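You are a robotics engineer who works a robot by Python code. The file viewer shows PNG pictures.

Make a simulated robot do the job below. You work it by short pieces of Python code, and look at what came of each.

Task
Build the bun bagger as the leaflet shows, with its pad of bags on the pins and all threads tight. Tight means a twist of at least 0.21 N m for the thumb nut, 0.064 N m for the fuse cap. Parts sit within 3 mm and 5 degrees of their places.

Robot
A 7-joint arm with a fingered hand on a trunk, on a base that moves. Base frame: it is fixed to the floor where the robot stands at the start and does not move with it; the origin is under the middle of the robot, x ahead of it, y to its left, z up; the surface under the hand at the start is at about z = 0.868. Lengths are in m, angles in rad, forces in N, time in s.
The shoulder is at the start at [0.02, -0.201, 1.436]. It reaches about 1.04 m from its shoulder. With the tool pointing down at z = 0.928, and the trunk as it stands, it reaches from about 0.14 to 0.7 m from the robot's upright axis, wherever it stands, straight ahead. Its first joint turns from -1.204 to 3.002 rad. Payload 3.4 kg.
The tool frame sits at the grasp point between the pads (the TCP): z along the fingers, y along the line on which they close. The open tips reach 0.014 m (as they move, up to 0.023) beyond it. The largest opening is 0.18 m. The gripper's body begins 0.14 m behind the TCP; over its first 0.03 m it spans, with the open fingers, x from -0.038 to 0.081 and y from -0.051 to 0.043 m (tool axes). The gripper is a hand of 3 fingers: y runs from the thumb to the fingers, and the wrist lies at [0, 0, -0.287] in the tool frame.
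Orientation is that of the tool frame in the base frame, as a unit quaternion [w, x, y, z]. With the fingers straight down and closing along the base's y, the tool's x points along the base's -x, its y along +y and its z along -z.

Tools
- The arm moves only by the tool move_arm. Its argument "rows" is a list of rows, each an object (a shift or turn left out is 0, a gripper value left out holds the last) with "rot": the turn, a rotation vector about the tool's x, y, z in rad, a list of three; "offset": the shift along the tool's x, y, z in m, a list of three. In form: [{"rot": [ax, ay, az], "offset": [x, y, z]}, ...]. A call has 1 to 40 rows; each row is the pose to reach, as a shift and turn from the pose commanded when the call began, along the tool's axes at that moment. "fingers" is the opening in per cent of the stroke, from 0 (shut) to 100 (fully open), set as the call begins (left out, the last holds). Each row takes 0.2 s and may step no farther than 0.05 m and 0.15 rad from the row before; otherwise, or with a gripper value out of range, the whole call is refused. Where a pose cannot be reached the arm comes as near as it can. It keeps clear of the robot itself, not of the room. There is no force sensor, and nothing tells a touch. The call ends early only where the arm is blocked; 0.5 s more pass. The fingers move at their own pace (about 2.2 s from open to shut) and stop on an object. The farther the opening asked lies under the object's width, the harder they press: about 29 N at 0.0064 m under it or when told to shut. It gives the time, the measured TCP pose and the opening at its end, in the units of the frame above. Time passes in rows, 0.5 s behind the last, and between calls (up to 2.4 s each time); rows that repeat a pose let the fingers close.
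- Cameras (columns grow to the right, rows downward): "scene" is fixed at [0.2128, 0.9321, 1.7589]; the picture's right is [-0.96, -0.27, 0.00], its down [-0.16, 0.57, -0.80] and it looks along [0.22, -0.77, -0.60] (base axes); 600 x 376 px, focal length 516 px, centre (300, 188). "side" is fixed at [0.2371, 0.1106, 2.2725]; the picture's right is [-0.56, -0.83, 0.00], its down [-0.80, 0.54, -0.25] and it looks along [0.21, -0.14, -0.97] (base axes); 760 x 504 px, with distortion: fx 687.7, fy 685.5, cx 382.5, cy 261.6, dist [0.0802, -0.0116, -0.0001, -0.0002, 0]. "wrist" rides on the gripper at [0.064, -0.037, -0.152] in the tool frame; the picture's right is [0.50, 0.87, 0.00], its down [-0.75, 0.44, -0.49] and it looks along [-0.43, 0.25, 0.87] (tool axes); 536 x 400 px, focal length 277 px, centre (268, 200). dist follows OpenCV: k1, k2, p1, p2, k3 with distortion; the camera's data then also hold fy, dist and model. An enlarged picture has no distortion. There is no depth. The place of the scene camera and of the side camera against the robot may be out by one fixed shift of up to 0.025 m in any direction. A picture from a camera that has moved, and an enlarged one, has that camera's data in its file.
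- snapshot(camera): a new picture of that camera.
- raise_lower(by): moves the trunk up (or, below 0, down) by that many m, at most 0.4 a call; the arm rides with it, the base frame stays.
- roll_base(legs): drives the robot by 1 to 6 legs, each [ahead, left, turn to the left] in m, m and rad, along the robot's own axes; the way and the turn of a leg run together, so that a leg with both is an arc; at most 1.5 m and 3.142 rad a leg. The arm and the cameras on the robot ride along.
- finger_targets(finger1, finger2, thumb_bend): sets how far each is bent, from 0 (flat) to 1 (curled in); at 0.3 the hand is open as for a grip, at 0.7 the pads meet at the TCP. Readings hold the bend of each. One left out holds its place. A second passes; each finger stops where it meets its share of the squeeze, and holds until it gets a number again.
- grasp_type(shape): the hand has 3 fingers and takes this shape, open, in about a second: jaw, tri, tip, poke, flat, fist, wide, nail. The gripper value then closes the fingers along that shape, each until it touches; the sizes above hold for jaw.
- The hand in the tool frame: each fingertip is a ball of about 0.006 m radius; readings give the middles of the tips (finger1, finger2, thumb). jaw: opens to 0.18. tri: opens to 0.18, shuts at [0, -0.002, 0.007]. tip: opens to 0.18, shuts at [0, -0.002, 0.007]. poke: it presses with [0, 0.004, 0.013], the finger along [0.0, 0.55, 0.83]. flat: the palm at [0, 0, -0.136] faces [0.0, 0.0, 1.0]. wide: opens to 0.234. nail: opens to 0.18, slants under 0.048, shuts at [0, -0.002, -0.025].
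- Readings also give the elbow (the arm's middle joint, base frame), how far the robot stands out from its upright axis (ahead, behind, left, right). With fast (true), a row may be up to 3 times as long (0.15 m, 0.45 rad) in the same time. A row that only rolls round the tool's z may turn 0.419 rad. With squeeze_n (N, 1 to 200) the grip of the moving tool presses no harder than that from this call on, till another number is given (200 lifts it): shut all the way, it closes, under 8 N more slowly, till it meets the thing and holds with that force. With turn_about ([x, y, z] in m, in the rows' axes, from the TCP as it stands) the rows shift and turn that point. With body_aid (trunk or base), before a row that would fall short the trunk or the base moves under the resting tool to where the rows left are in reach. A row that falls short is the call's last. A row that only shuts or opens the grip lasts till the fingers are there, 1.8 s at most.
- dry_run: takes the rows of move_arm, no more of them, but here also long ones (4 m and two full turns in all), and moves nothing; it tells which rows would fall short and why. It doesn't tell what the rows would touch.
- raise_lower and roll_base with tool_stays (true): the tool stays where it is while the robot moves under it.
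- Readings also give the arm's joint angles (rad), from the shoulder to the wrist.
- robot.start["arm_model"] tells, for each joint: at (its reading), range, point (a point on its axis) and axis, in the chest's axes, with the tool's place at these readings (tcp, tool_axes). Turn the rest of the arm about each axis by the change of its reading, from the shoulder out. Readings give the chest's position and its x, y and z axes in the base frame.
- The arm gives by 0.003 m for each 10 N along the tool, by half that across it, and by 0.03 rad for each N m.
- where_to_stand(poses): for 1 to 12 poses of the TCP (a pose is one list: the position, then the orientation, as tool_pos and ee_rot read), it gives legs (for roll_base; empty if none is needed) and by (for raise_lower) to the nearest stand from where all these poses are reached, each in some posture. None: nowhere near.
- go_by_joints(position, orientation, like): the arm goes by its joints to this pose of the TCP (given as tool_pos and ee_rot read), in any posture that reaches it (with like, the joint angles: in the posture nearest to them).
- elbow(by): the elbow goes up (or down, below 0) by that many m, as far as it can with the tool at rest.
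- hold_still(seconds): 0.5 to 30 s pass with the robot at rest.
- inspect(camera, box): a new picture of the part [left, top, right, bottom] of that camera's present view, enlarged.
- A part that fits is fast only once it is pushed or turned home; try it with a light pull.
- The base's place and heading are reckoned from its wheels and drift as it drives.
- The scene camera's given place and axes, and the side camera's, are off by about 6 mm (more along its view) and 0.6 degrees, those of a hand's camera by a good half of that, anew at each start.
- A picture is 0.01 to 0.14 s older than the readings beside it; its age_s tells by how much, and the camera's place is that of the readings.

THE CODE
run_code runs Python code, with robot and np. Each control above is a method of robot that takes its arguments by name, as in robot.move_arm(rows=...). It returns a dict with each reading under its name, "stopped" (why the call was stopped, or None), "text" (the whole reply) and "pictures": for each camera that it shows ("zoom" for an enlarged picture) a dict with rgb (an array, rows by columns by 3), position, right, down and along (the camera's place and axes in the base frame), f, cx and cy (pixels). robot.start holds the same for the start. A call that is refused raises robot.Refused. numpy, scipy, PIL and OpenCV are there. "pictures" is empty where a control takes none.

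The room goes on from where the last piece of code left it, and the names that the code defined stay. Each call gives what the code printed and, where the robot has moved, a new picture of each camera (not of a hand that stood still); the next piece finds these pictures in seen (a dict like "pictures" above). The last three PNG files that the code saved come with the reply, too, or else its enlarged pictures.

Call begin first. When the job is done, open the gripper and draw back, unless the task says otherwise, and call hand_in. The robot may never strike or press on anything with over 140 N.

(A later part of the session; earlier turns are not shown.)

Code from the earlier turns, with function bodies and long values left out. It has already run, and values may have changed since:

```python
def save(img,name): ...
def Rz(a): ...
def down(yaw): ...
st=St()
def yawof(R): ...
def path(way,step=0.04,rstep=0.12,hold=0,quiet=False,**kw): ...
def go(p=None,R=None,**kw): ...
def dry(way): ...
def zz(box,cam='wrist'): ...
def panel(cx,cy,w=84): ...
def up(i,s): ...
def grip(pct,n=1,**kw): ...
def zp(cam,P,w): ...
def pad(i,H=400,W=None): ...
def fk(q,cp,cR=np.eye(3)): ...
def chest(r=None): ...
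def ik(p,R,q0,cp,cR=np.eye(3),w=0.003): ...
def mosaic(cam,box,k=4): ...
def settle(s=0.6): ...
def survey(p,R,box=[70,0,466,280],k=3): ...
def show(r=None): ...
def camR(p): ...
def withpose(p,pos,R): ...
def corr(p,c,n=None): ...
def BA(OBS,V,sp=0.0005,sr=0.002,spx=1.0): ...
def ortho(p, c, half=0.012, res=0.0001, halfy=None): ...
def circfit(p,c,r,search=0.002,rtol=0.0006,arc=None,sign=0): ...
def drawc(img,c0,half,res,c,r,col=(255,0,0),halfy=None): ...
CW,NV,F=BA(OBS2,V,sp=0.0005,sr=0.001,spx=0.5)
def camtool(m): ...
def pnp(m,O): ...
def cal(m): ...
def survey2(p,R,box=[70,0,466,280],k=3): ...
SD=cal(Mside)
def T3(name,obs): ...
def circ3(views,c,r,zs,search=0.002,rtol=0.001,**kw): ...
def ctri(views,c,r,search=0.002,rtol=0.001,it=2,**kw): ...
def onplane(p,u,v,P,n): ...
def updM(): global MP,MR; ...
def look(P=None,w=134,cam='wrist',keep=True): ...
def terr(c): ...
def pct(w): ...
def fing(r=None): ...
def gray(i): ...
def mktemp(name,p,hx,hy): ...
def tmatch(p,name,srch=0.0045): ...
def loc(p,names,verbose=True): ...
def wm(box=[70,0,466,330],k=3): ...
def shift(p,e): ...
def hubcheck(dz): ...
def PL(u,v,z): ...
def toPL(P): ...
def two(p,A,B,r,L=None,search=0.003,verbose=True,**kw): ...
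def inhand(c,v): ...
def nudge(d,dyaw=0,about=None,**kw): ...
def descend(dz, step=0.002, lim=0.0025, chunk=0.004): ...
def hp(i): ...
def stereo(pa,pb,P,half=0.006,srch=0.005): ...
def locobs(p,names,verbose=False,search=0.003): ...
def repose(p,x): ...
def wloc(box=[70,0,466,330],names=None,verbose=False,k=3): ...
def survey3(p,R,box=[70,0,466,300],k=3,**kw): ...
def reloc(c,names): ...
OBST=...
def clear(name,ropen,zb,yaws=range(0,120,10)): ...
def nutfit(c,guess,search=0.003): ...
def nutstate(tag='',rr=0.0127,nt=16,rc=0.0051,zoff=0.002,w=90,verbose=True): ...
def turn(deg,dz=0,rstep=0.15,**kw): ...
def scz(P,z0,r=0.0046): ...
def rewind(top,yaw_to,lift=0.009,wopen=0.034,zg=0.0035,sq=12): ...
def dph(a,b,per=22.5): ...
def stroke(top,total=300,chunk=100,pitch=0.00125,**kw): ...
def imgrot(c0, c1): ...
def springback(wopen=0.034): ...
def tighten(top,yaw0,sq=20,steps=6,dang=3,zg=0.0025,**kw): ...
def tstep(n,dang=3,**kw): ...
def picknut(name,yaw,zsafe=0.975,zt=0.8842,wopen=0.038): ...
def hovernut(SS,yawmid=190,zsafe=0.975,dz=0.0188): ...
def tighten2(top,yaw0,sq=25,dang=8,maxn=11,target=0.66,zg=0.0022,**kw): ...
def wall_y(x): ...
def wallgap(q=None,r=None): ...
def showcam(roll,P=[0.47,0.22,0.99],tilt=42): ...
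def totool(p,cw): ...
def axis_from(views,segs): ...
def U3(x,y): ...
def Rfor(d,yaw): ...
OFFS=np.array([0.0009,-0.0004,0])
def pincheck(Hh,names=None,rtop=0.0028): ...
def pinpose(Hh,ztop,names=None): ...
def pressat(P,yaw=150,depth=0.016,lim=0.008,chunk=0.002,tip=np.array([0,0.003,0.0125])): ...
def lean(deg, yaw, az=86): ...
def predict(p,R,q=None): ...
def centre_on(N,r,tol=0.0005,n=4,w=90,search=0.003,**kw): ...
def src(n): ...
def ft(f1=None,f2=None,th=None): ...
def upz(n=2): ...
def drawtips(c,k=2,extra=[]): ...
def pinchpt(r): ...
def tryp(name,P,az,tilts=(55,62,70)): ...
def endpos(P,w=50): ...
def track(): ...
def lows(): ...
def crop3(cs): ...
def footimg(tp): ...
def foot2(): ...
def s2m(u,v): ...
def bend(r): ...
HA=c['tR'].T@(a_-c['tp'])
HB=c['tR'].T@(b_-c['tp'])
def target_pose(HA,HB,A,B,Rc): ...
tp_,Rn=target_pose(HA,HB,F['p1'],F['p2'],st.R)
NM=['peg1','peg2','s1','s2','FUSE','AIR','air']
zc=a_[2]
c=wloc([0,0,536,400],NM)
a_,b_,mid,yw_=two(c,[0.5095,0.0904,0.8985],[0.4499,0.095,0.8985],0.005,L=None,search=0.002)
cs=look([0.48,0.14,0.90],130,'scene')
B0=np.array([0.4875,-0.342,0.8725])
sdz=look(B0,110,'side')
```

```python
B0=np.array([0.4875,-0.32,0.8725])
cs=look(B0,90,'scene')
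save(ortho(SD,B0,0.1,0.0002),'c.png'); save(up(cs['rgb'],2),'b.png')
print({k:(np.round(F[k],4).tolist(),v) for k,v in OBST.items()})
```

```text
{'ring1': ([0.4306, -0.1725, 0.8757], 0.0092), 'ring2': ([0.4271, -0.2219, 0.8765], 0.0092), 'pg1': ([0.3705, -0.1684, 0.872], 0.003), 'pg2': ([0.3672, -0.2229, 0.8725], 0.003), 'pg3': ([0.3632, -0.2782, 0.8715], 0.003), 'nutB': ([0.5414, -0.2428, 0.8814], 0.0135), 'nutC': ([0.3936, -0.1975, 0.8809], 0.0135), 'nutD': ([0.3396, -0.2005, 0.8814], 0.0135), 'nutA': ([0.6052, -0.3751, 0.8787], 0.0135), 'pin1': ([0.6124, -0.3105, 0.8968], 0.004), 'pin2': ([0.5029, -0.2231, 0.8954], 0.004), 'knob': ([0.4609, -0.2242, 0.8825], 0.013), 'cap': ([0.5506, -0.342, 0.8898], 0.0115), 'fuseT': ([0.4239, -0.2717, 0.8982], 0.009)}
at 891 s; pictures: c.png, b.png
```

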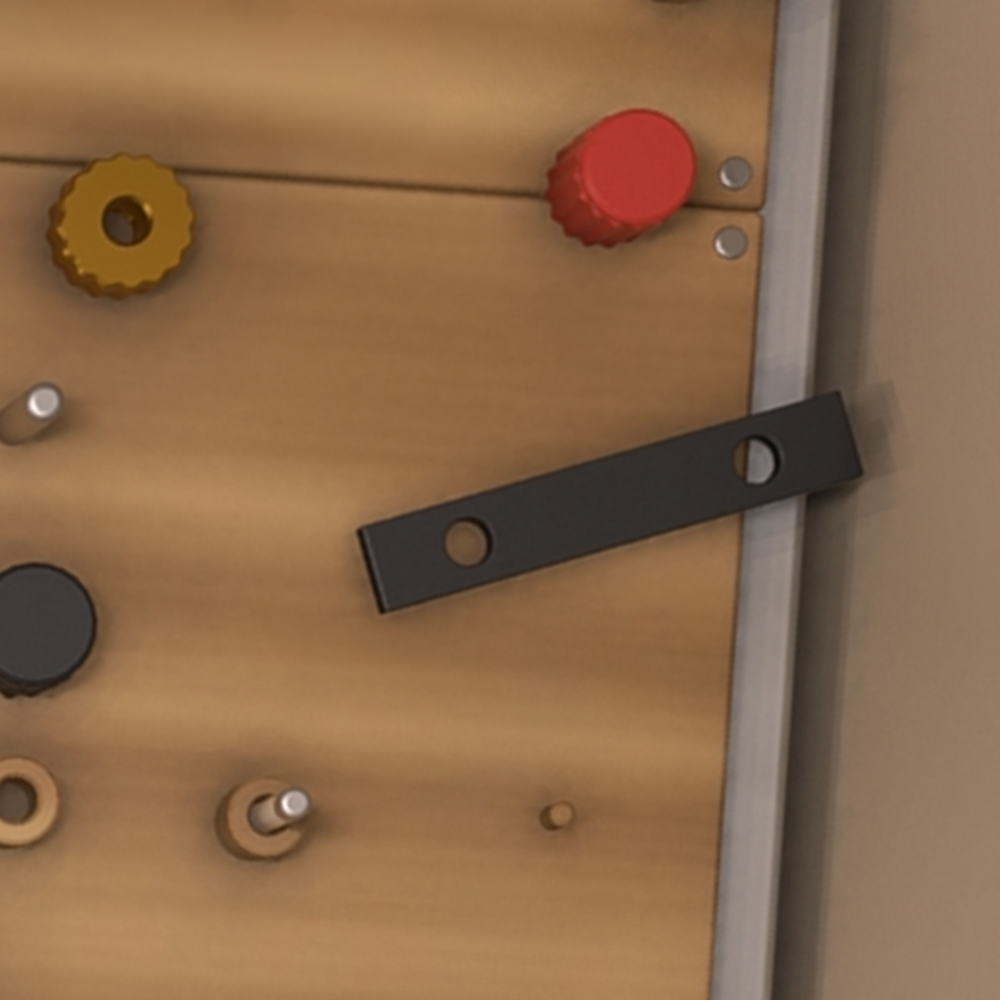

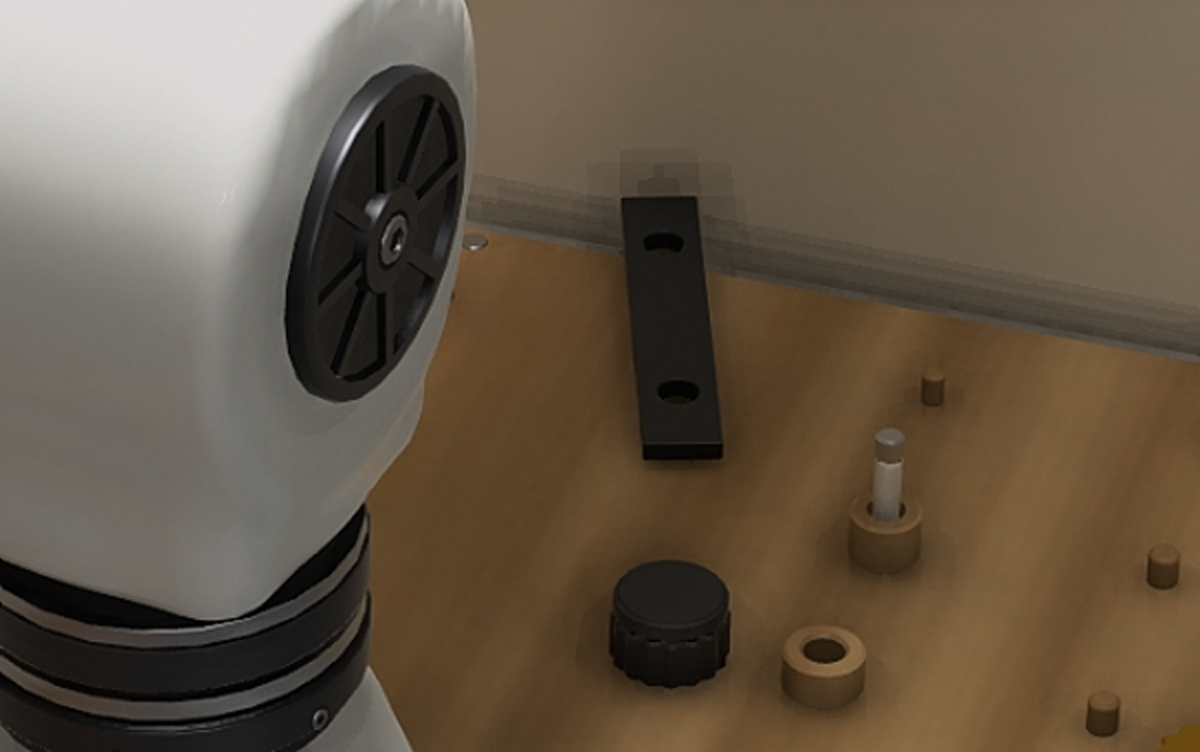

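```python
go([0.47,0.05,0.985],down(130),quiet=True,squeeze_n=30,rstep=0.14)
r=robot.grasp_type(shape='poke'); st.r=r; settle(1.0); fing()
go([0.48,-0.2,0.985],down(180),quiet=True,rstep=0.14)
Rl=lean(6,180); TIPB=np.array(st.r['fingertips'][2]); BL=np.array([0.4793,-0.3133,0.8717])
t=BL+[0,0,0.0042]-Rl@TIPB
predict(t,Rl)
go(t+[0,0.03,0.06],Rl,quiet=True,step=0.025); print(wallgap())
go(t+[0,0.0,0.02],step=0.015); settle(0.7); print(wallgap())
c=wm([0,0,536,400]); a_,b_,mid,yw_=two(c,[0.4793,-0.3133,0.8717],[0.4957,-0.371,0.8717],0.005,L=0.0598)
print(np.round((c['tp']-st.p)*1000,1))
save(ortho(c,np.array([0.49,-0.31,0.8717]),0.08,0.0002),'a.png')
```

```text
w 0.0 bend [0.74, 0.75, 0.7] tips [[0.0144, 0.0083, -0.0468], [-0.0122, 0.0076, -0.0464], [0.0, 0.0006, 0.0066]]
ik err 0.0003 [ 1.22  1.94 -2.16  1.36 -1.29  0.7  -1.79] {'house': 0.022, 'elbow': 0.048, 'palm': 0.062, 'cam': 0.143, 'knuck': 0.065}
{'house': 0.054, 'elbow': 0.045, 'palm': 0.091, 'cam': 0.172, 'knuck': 0.095}
t 900.5 p [ 0.4806 -0.3129  0.9042] yaw 180.0 z [-0.004 -0.104 -0.995] w 0.0 err [ 1.3 -0.9  1.8] rerr [ 0.03 -0.19  0.01] q [ 1.17  2.   -2.07  1.42 -1.33  0.74 -1.78] elb [ 0.23 -0.23  1.45] 
{'house': 0.022, 'elbow': 0.046, 'palm': 0.061, 'cam': 0.142, 'knuck': 0.065}
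holes [ 0.4846 -0.3071  0.8816] [ 0.4983 -0.3653  0.8816] r 5.25 5.00 s 0.74 0.77 len 0.0633 yaw 103.29 mid [ 0.4915 -0.3362  0.8816]
[ 2.  -0.8  0.3]
at 901 s; pictures: scene, wrist, side, a.png
```

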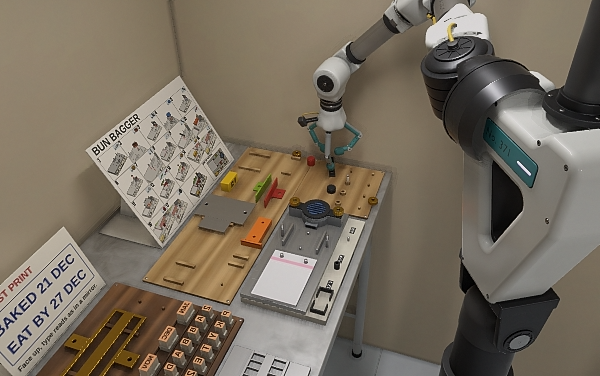

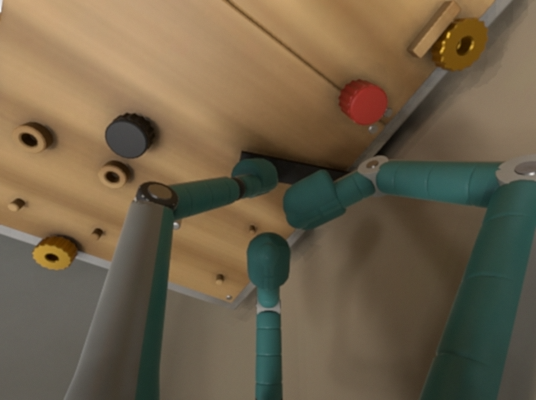

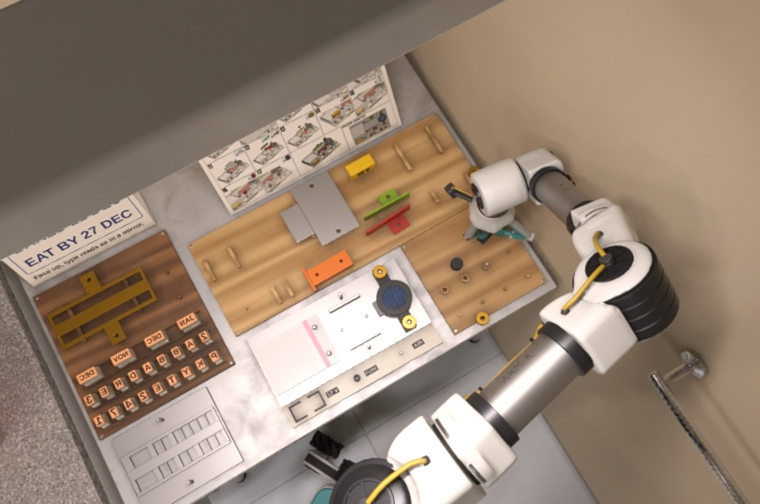

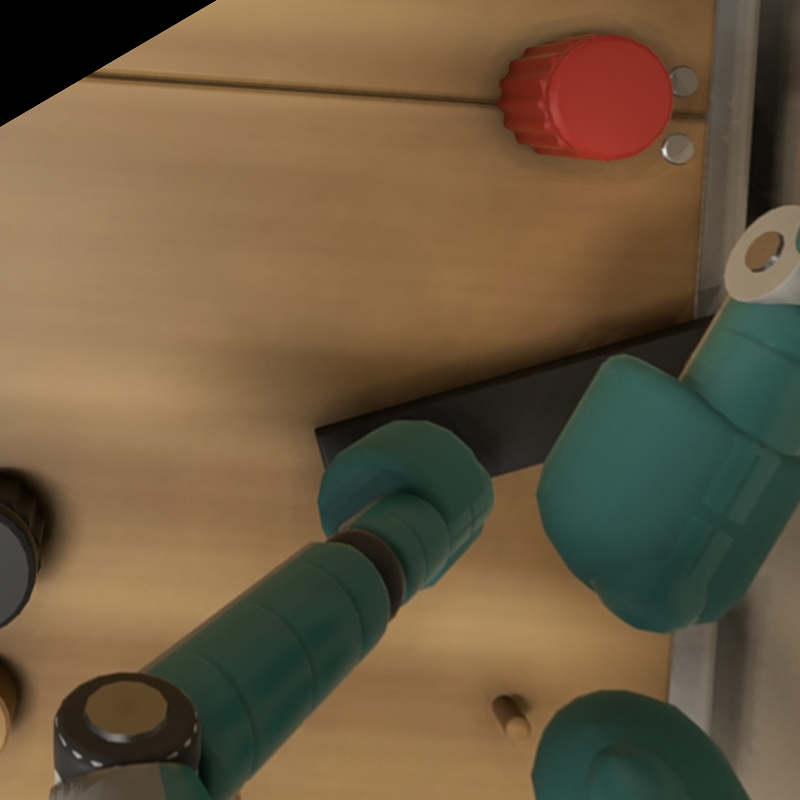

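```python
go(t+[-0.0009,0,0.005],step=0.008,quiet=True)
descend(0.008,step=0.002,lim=0.0018,chunk=0.002); fing()
go(st.p+[0.006,0.03,0],step=0.005,quiet=True); print(np.round(upz()*1000,1)); fing()
cs=look(B0,90,'scene'); save(up(cs['rgb'],2),'b.png')
```

```text
z cmd 0.8854 held up 0.5 mm, xy err [ 2.4 -1. ] rot [-0.03 -0.2  -0.17] w 0.0
  z cmd 0.8834 held up 1.2 mm, xy err [ 2.  -1.7] rot [-0.04 -0.15 -0.06] w 0.0
  z cmd 0.8814 held up 1.9 mm, xy err [ 3.  -1.8] rot [ 0.01 -0.26 -0.1 ] w 0.0
w 0.0 bend [0.74, 0.75, 0.7] tips [[0.0144, 0.0083, -0.0468], [-0.0122, 0.0076, -0.0464], [0.0007, 0.002, 0.0077]]
[ 1.4 -2.3  2.5]
w 0.0 bend [0.74, 0.75, 0.7] tips [[0.0144, 0.0083, -0.0468], [-0.0122, 0.0076, -0.0464], [0.0, 0.0007, 0.007]]
at 906 s; pictures: scene, wrist, side, b.png
```

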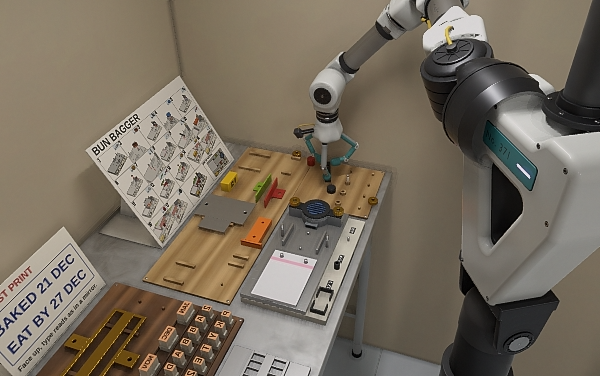

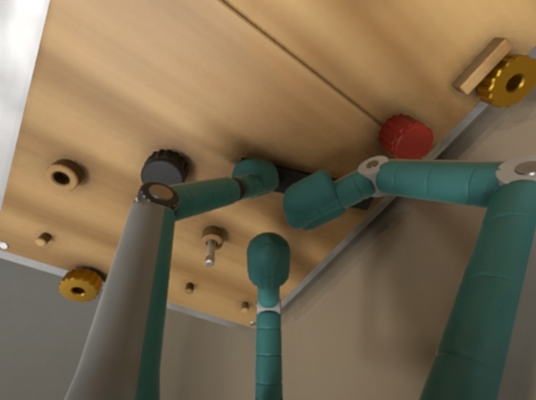

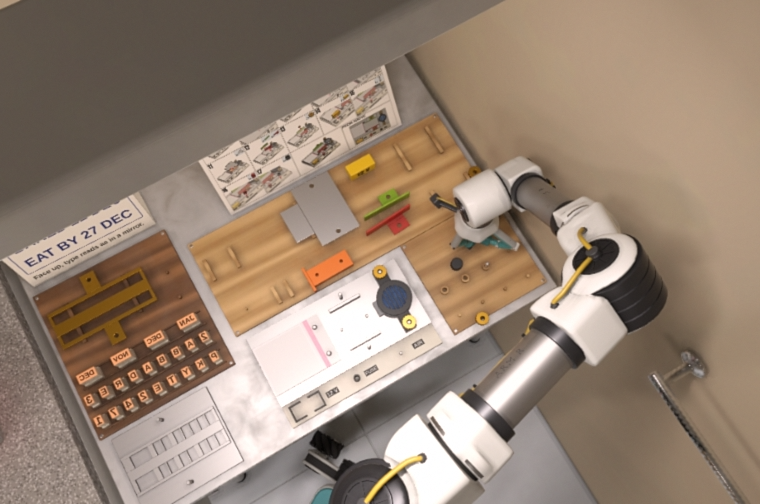

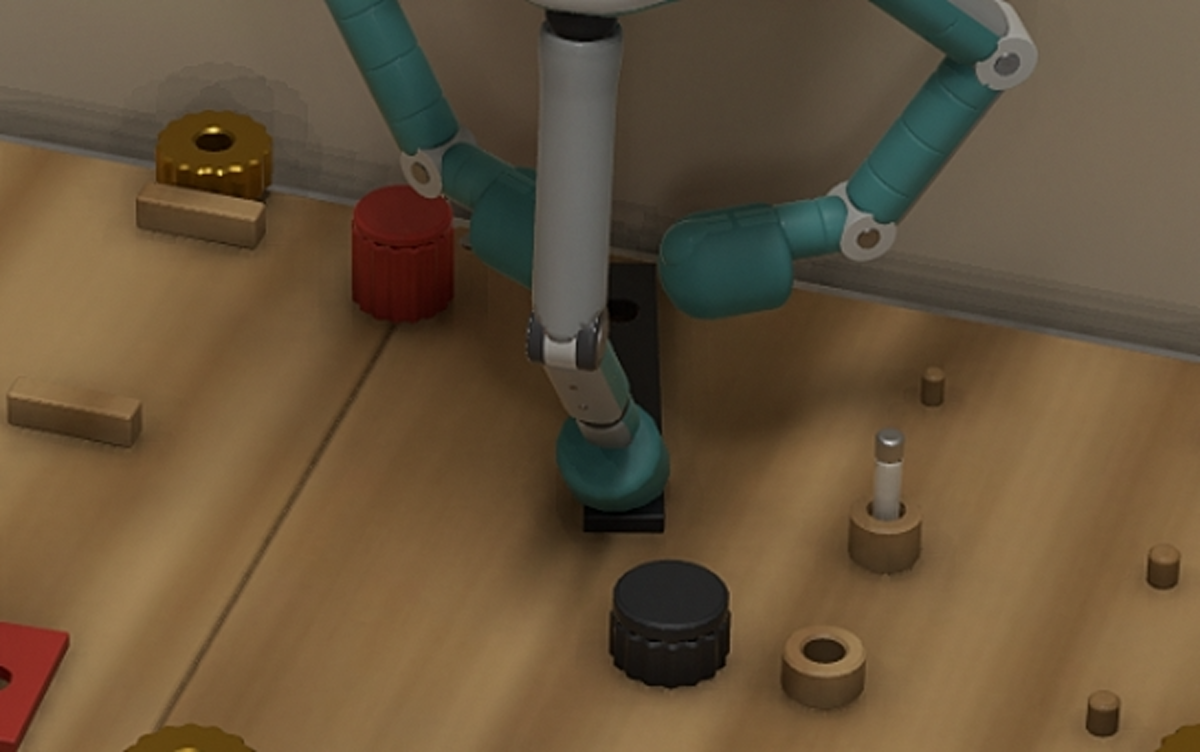

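```python
path([(st.p+[0.014,0.025,0],st.R),(st.p+[0.026,0.056,0],st.R)],step=0.006,quiet=True)
go(st.p+[0,0,0.05],step=0.01,quiet=True)
go([0.515,-0.25,0.965],down(105),quiet=True,rstep=0.14)
r=robot.grasp_type(shape='nail'); st.r=r
grip(pct(0.04),1)
go([0.517,-0.255,0.915],quiet=True,step=0.02); settle(0.6); print(wallgap())
c=wm([0,0,536,400]); save(ortho(c,np.array([0.515,-0.255,0.8717]),0.08,0.0002),'a.png')
```

```text
{'house': 0.053, 'elbow': 0.05, 'palm': 0.107, 'cam': 0.082, 'knuck': 0.084}
at 918 s; pictures: scene, wrist, side, a.png
```

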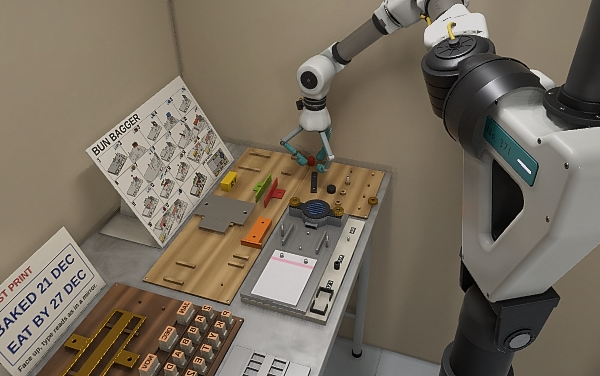

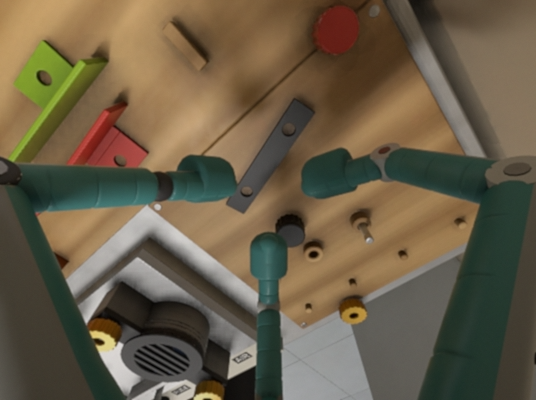

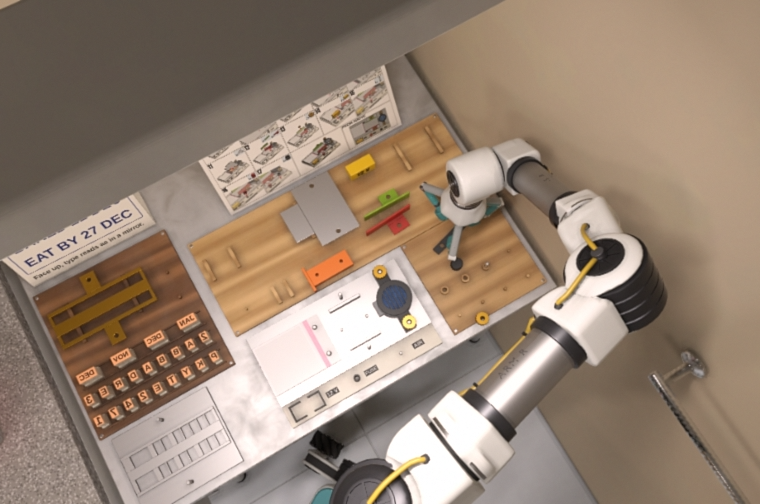

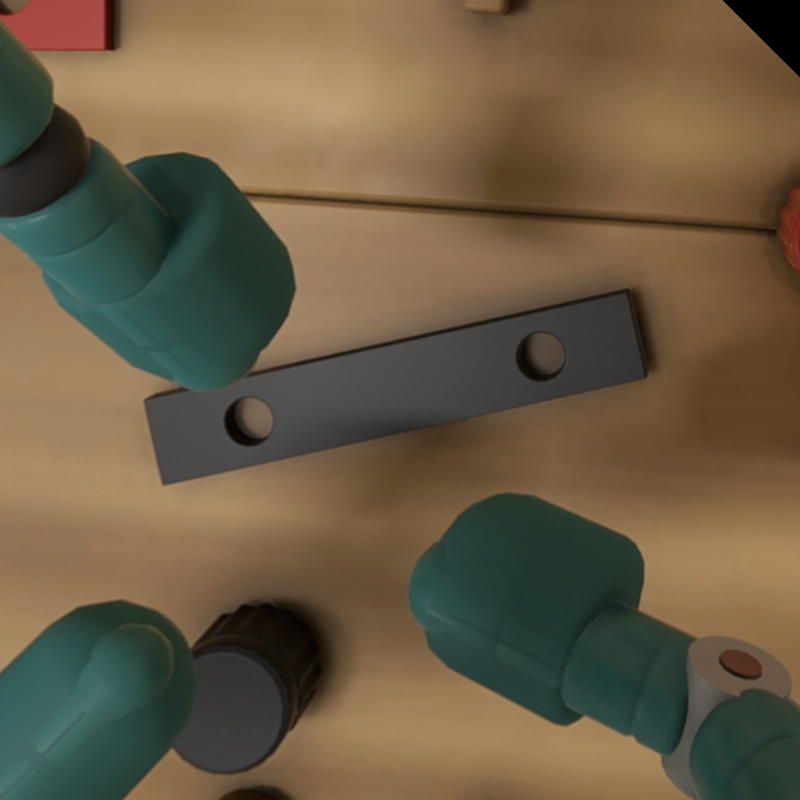

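```python
a_,b_,mid,yw_=two(c,[0.5108,-0.2248,0.8717],[0.5238,-0.2832,0.8717],0.005,L=None); off=c['tp']-st.p; print(np.round(off*1000,1))
R=down(yw_); t=mid-R@np.array([0,-0.0055,0])-off*[0.7,0.7,0]
go([t[0],t[1],0.87],R,step=0.015,quiet=True); go([t[0],t[1],0.854],step=0.006,quiet=True)
descend(0.008,step=0.0015,lim=0.0014,chunk=0.0015); fing()
a=look(mid,200); im1=drawtips(a,1.5)
grip(0,1,squeeze_n=6); settle(0.6); fing(); print(np.round(upz()*1000,1))
a=look(mid,200); im2=drawtips(a,1.5)
go(st.p+[0,0,0.016],step=0.008,quiet=True); fing()
a=look(mid+[0,0,0.016],200); im3=drawtips(a,1.5)
save(np.hstack([im1,im2]),'a.png'); save(im3,'b.png')
cs=look(mid+[0,0,0.01],70,'scene'); save(up(cs['rgb'],1.5),'c.png')
```

```text
holes [ 0.5107 -0.2247  0.8717] [ 0.5236 -0.283   0.8717] r 4.79 4.84 s 1.87 1.70 len 0.0597 yaw 102.45 mid [ 0.5171 -0.2539  0.8717]
[ 0.  -1.1  1.2]
  z cmd 0.8525 held up 1.3 mm, xy err [ 0.4 -1.7] rot [-0.01  0.11 -0.24] w 0.04
  z cmd 0.8510 held up 1.0 mm, xy err [ 1.3 -0.8] rot [-0.14  0.16 -0.09] w 0.04
  z cmd 0.8495 held up 0.7 mm, xy err [ 1.1 -0.3] rot [-0.06  0.01 -0.18] w 0.04
  z cmd 0.8480 held up 2.4 mm, xy err [ 0.4 -0.8] rot [-0.11 -0.07 -0.24] w 0.0404
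w 0.0404 bend [0.66, 0.66, 0.48] tips [[0.0232, 0.0134, -0.0239], [-0.0232, 0.0131, -0.0248], [0.0006, -0.026, -0.0249]]
w 0.0212 bend [0.72, 0.72, 0.48] tips [[0.0124, 0.0083, -0.0257], [-0.0097, 0.0068, -0.0236], [0.0002, -0.0202, -0.0249]]
[-1.1 -0.6  3. ]
w 0.0119 bend [0.74, 0.76, 0.48] tips [[0.0067, 0.0029, -0.027], [-0.0026, 0.001, -0.0263], [0.0, -0.0146, -0.0273]]
at 926 s; pictures: scene, wrist, side, a.png, b.png, c.png
```

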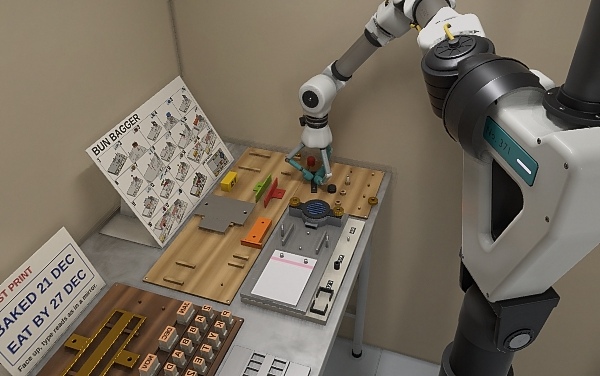

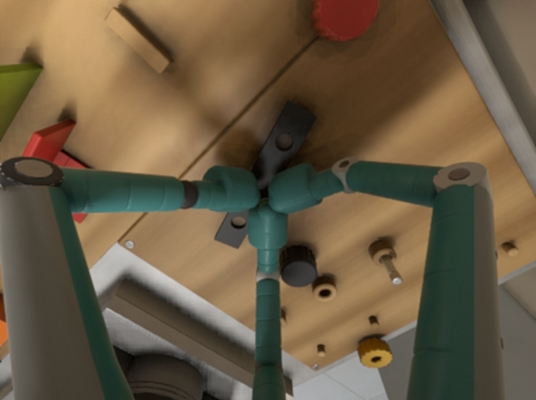

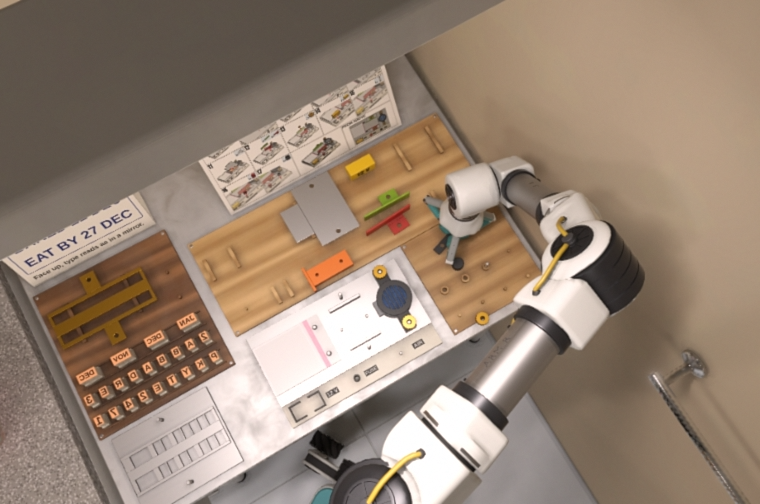

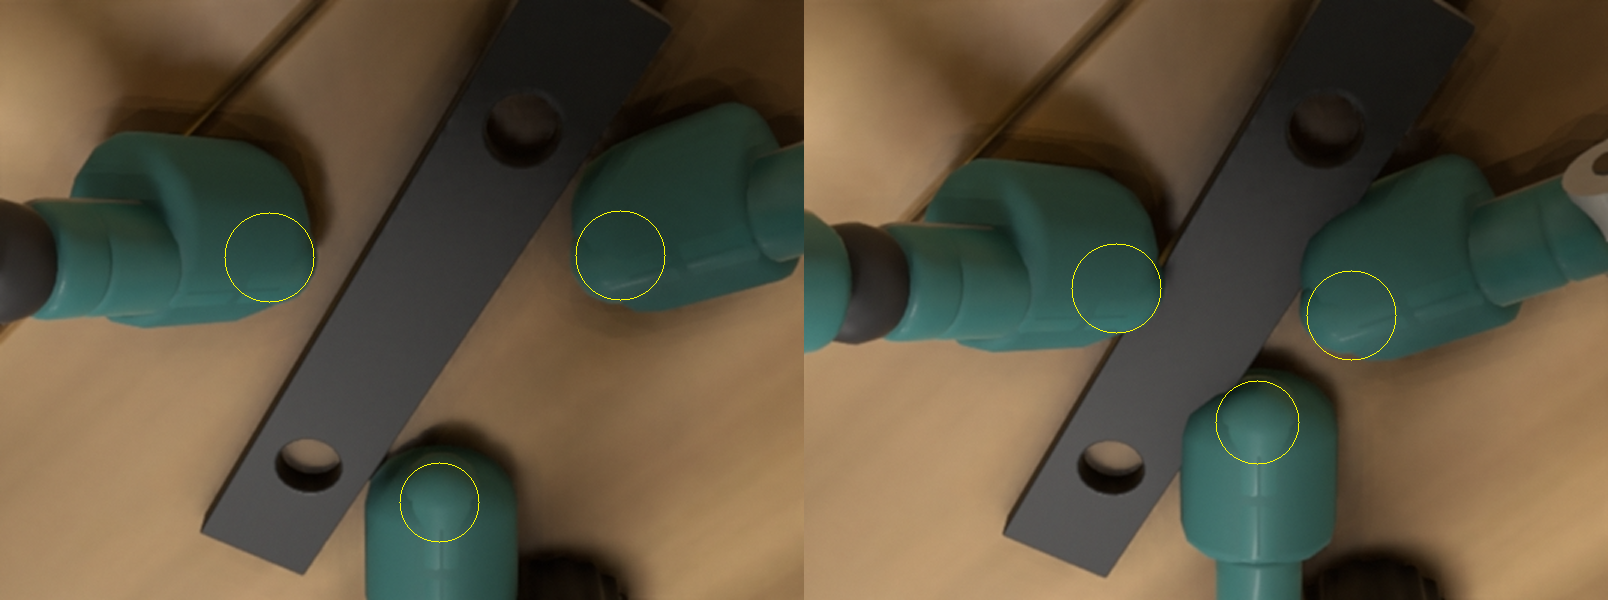

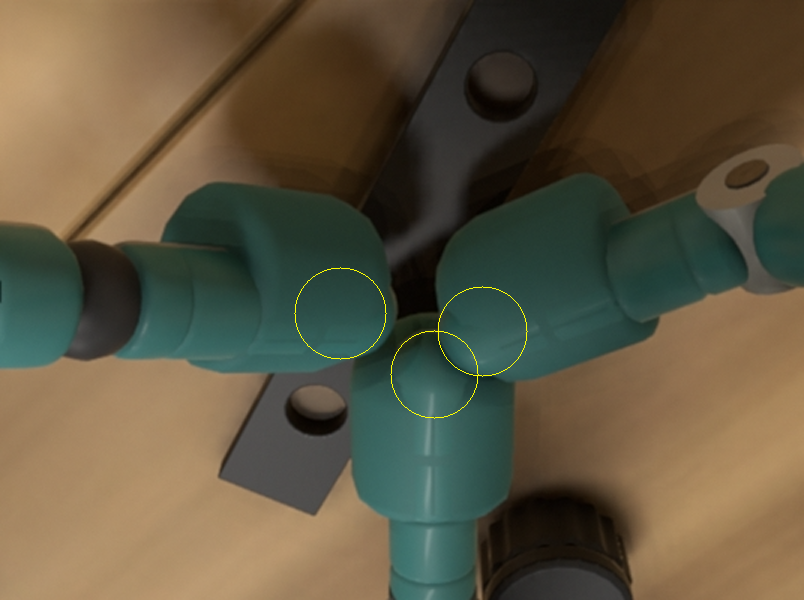

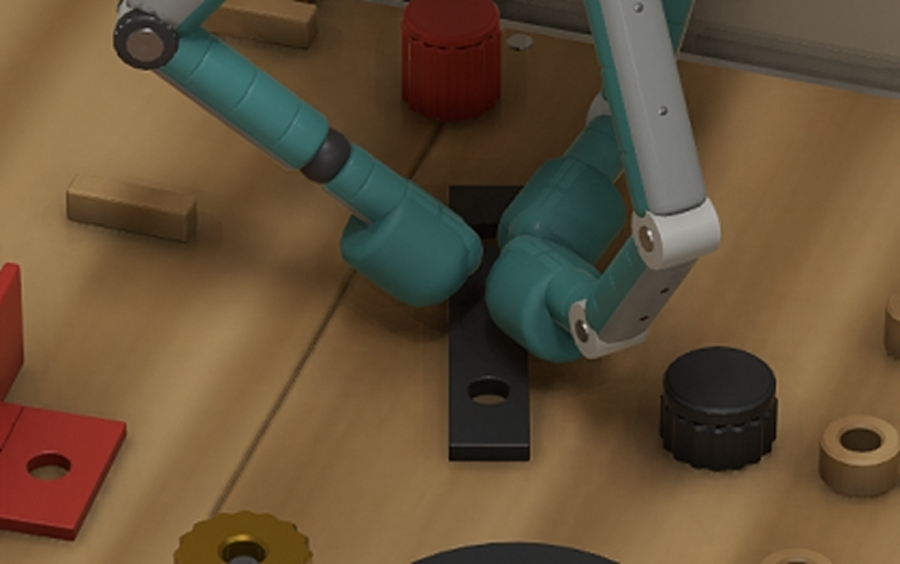

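```python
go(st.p+[0,0,0.07],step=0.02,quiet=True,squeeze_n=30)
r=robot.grasp_type(shape='jaw'); st.r=r
grip(pct(0.036),1); settle(0.5)
go([st.p[0],st.p[1],0.90],step=0.015,quiet=True); settle(0.5)
c=wm([0,0,536,400]); a_,b_,mid,yw_=two(c,a_,b_,0.005,L=None); off=c['tp']-st.p; print(np.round(off*1000,1))
R=down(yw_); t=mid-R@np.array([0,-0.0055,0])-off*[0.7,0.7,0]
go([t[0],t[1],0.8845],R,step=0.006,quiet=True)
descend(0.008,step=0.0015,lim=0.0016,chunk=0.0012); fing()
grip(0,1,squeeze_n=6); settle(0.5); fing(); print(np.round(upz()*1000,1))
a=look(mid,200); im1=drawtips(a,1.5)
go(st.p+[0,0,0.0012],step=0.0004,quiet=True); settle(0.5); fing(); print(np.round(upz()*1000,1))
go(st.p+[0,0,0.005],step=0.001,quiet=True); fing()
a=look(mid+[0,0,0.005],200); im2=drawtips(a,1.5)
save(np.hstack([im1,im2]),'a.png')
cs=look(mid+[0,0,0.01],70,'scene'); save(up(cs['rgb'],1.5),'c.png')
```

```text
holes [ 0.5119 -0.2246  0.8717] [ 0.5269 -0.2828  0.8717] r 4.85 4.89 s 1.84 1.70 len 0.0601 yaw 104.49 mid [ 0.5194 -0.2537  0.8717]
[1.2 0.  3. ]
  z cmd 0.8833 held up 0.0 mm, xy err [0.5 0.1] rot [ 0.06  0.11 -0.05] w 0.0353
  z cmd 0.8821 held up 1.1 mm, xy err [0.2 0.1] rot [ 0.06  0.12 -0.04] w 0.0353
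  z cmd 0.8809 held up 1.2 mm, xy err [-0.3 -1.2] rot [ 0.06  0.18 -0.03] w 0.0355
  z cmd 0.8797 held up 2.3 mm, xy err [-0.2 -1.2] rot [ 0.08  0.21 -0.03] w 0.0355
w 0.0355 bend [0.62, 0.62, 0.62] tips [[0.0208, 0.0117, 0.0059], [-0.0218, 0.0125, 0.0073], [-0.0004, -0.0247, 0.0076]]
w 0.0164 bend [0.67, 0.67, 0.65] tips [[0.0102, 0.0072, 0.0075], [-0.0105, 0.0064, 0.0079], [0.0001, -0.0203, 0.0077]]
[-0.5 -1.1  2.8]
w 0.0124 bend [0.7, 0.7, 0.65] tips [[0.0042, 0.0044, 0.0071], [-0.0047, 0.0042, 0.0075], [-0.0008, -0.0153, 0.0061]]
[ 0.2 -0.9  3.2]
w 0.0125 bend [0.7, 0.7, 0.65] tips [[0.0042, 0.0044, 0.0071], [-0.0052, 0.0041, 0.0068], [-0.0003, -0.0167, 0.0065]]
at 940 s; pictures: scene, wrist, side, a.png, c.png
```

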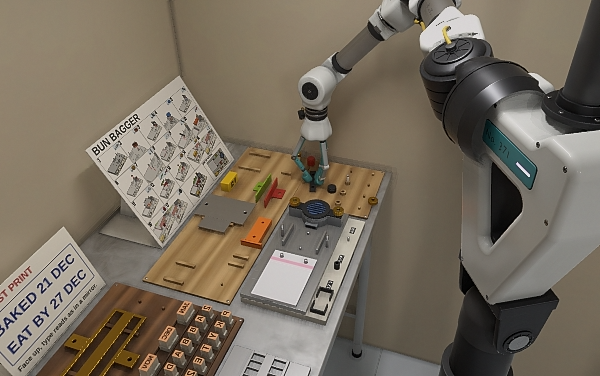

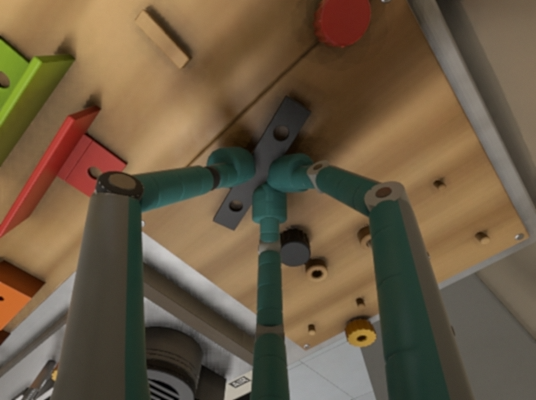

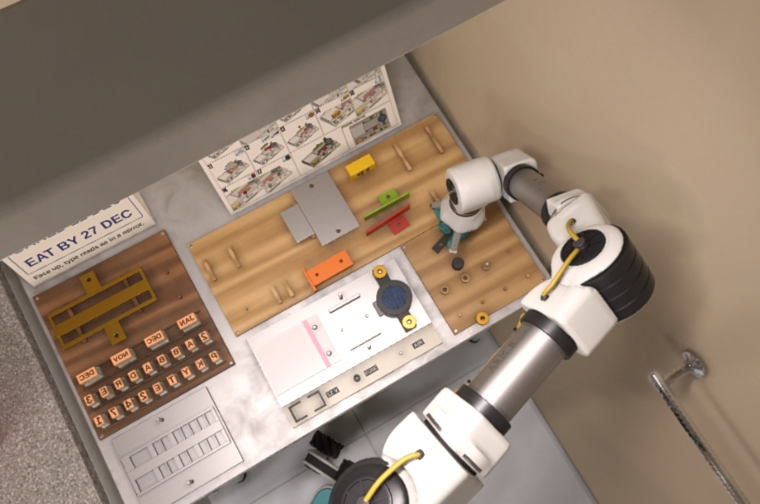

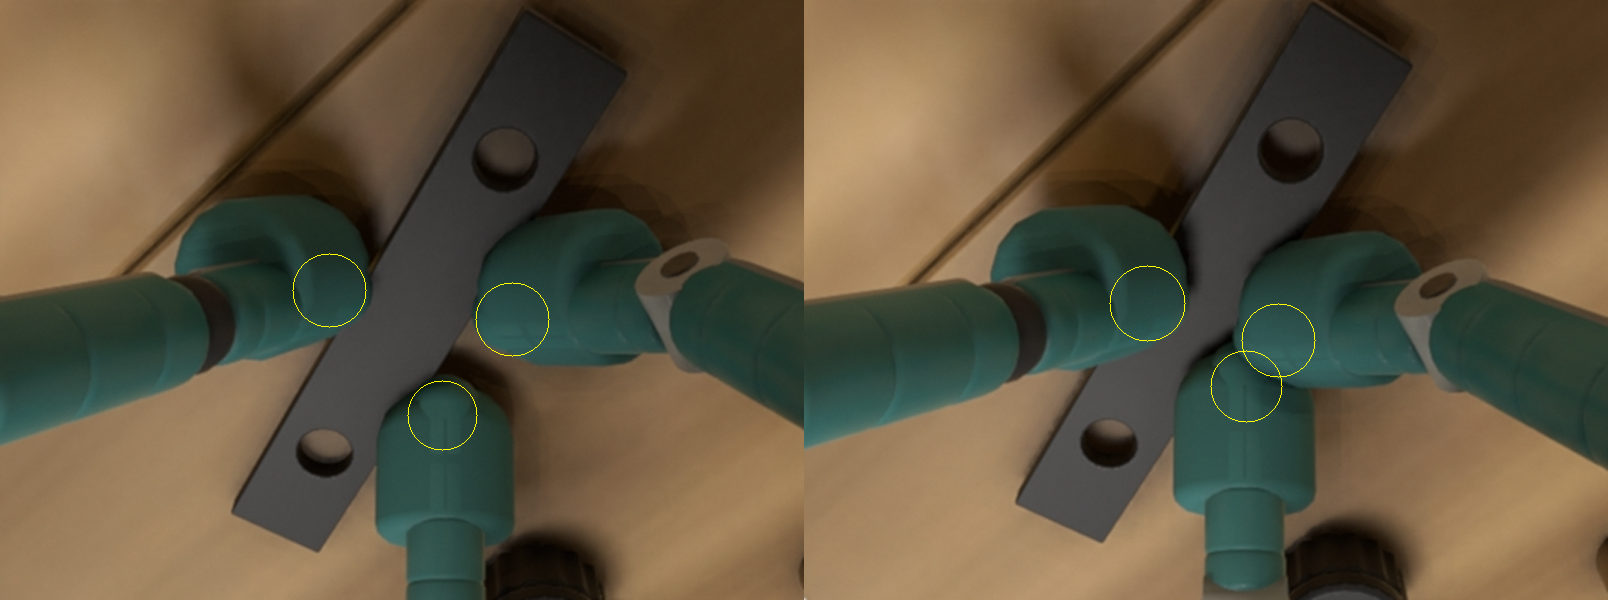

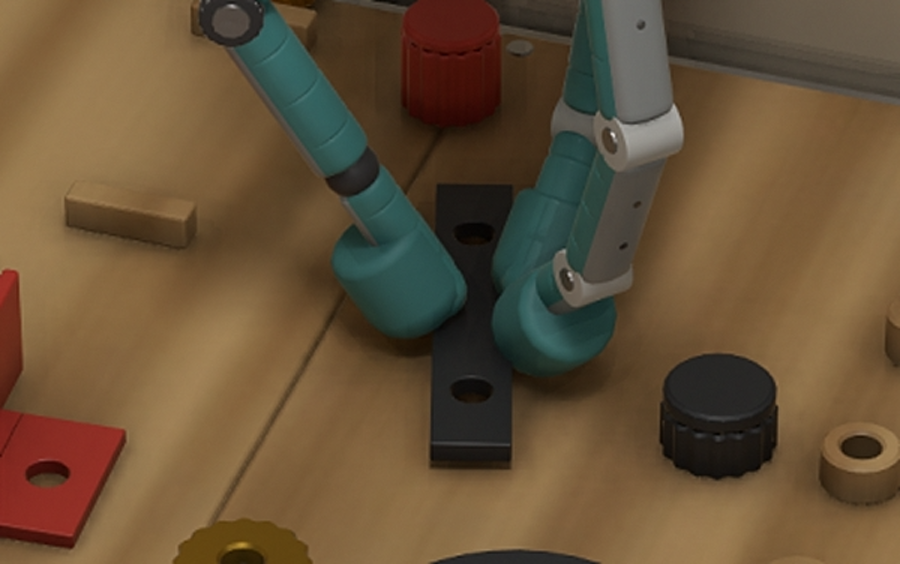

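```python
go(st.p+[0,0,0.005],step=0.002,quiet=True); fing()
c=wm([100,0,436,300]); a2,b2,mid2,yw2=two(c,a_+[0,0,0.007],b_+[0,0,0.007],0.005,L=0.0598); print(np.round((c['tp']-st.p)*1000,1),st.p)
settle(3); fing()
c=wm([100,0,436,300]); a2,b2,mid2,yw2=two(c,a_+[0,0,0.007],b_+[0,0,0.007],0.005,L=0.0598)
cs=look(mid+[0,0,0.01],70,'scene'); save(up(cs['rgb'],1.5),'c.png')
```

```text
w 0.0125 bend [0.7, 0.7, 0.65] tips [[0.0042, 0.0044, 0.0071], [-0.0052, 0.0041, 0.0068], [-0.0003, -0.0167, 0.0065]]
holes [ 0.515  -0.2244  0.8774] [ 0.5293 -0.2825  0.8774] r 4.84 4.92 s 2.11 1.63 len 0.0593 yaw 103.80 mid [ 0.5221 -0.2534  0.8774]
[ 0.3 -0.7 -0.3] [ 0.5132442  -0.25508066  0.8909    ]
w 0.0125 bend [0.7, 0.7, 0.65] tips [[0.0042, 0.0044, 0.0071], [-0.0052, 0.0041, 0.0068], [-0.0003, -0.0167, 0.0065]]
holes [ 0.5151 -0.2244  0.8773] [ 0.5294 -0.2824  0.8773] r 4.84 4.91 s 2.13 1.63 len 0.0593 yaw 103.80 mid [ 0.5222 -0.2534  0.8773]
at 943 s; pictures: scene, wrist, side, c.png
```

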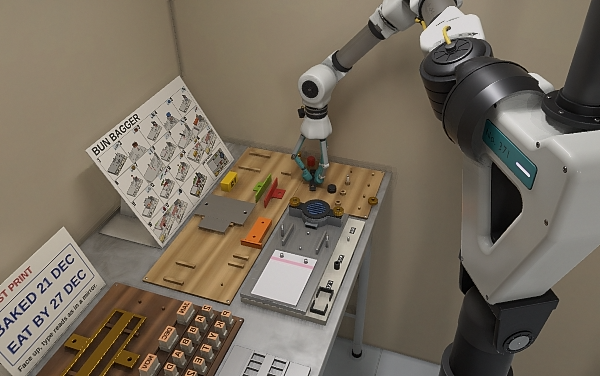

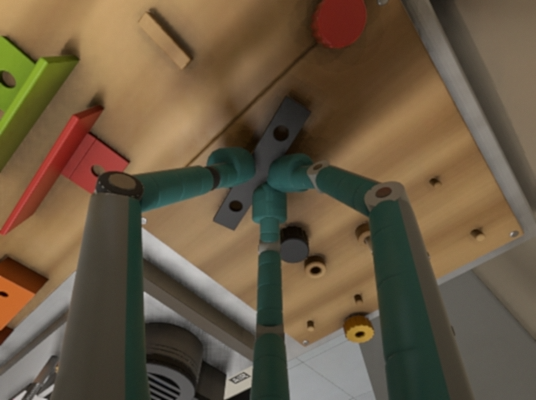

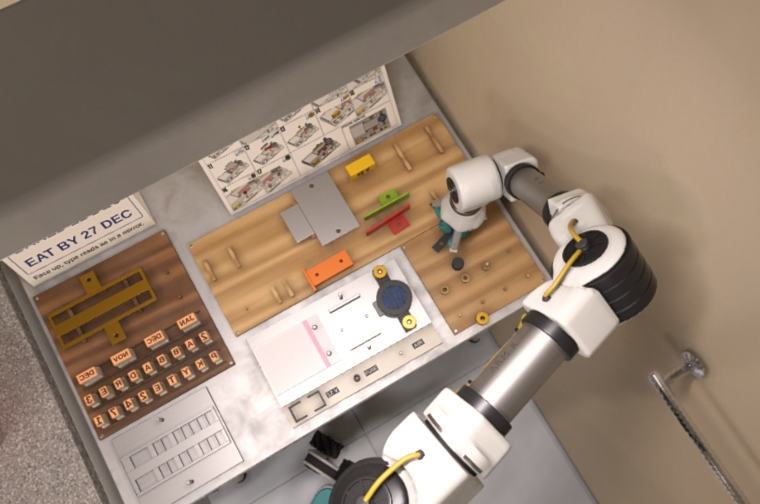

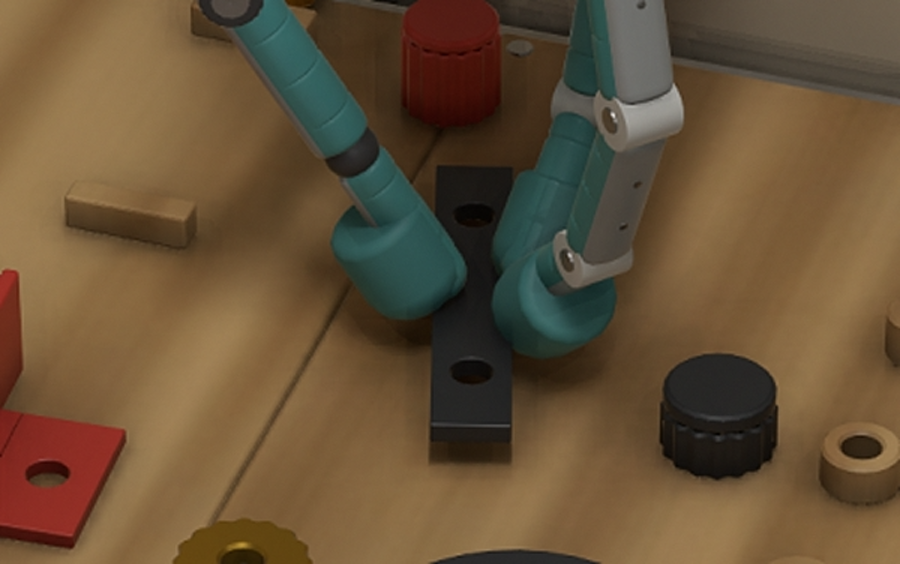

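```python
HA=c['tR'].T@(a2-c['tp']); HB=c['tR'].T@(b2-c['tp']); print(np.round(HA*1000,1),np.round(HB*1000,1))
tp_,Rn=target_pose(HA,HB,F['p2'],F['p1'],st.R); print(tp_,yawof(Rn))
go(st.p+[0,0,0.02],step=0.004,quiet=True); go([st.p[0],st.p[1],0.966],step=0.008,quiet=True); fing()
go([tp_[0]-OFFS[0],tp_[1]-OFFS[1],0.966],Rn,step=0.016,rstep=0.08,quiet=True); fing()
go([st.p[0],st.p[1],tp_[2]+0.0042+0.004],step=0.006); settle(0.6); fing()
NM=['peg1','peg2','s1','s2','FUSE','AIR','air','V12']
c=wloc([0,0,536,400],NM)
a_,b_,mid,yw_=two(c,inhand(c,HA),inhand(c,HB),0.005,L=None,search=0.003)
zc=a_[2]
save(np.hstack([ortho(c,np.array([0.48,0.093,zc]),0.05,0.0001,0.03),ortho(c,np.array([0.48,0.093,0.9085]),0.05,0.0001,0.03)]),'a.png')
cs=look([0.48,0.093,0.91],90,'scene'); save(up(cs['rgb'],2),'b.png')
```

```text
[-30.   -9.2  13.3] [29.8 -8.6 13.1]
[0.47916958 0.08379492 0.9217229 ] 176.17872671855002
w 0.0125 bend [0.7, 0.7, 0.65] tips [[0.0042, 0.0044, 0.0071], [-0.0052, 0.0041, 0.0068], [-0.0003, -0.0167, 0.0065]]
w 0.0125 bend [0.7, 0.7, 0.65] tips [[0.0042, 0.0044, 0.0071], [-0.0052, 0.0041, 0.0068], [-0.0003, -0.0167, 0.0065]]
t 954.0 p [0.4781 0.0843 0.9317] yaw 176.2 z [-0.    -0.002 -1.   ] w 0.0125 err [-0.2  0.1  1.8] rerr [-0.11  0.    0.04] q [ 0.94  1.65 -1.54  2.16 -1.9   1.06 -0.44] elb [ 0.36 -0.19  1.4 ] 
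w 0.0125 bend [0.7, 0.7, 0.65] tips [[0.0042, 0.0044, 0.0071], [-0.0052, 0.0041, 0.0068], [-0.0003, -0.0167, 0.0065]]
loc [0.22 0.32 1.09] [-0.    0.03  0.01] ['peg2', 's2', 'AIR', 'V12'] | true tool - cmd [ 1.23 -0.48  1.03] [-0.18 -0.09  0.01]
holes [0.4503 0.095  0.9176] [0.5102 0.0905 0.9178] r 4.89 4.68 s 1.58 1.58 len 0.0601 yaw 175.62 mid [0.4802 0.0927 0.9177]
at 955 s; pictures: scene, wrist, side, a.png, b.png
```

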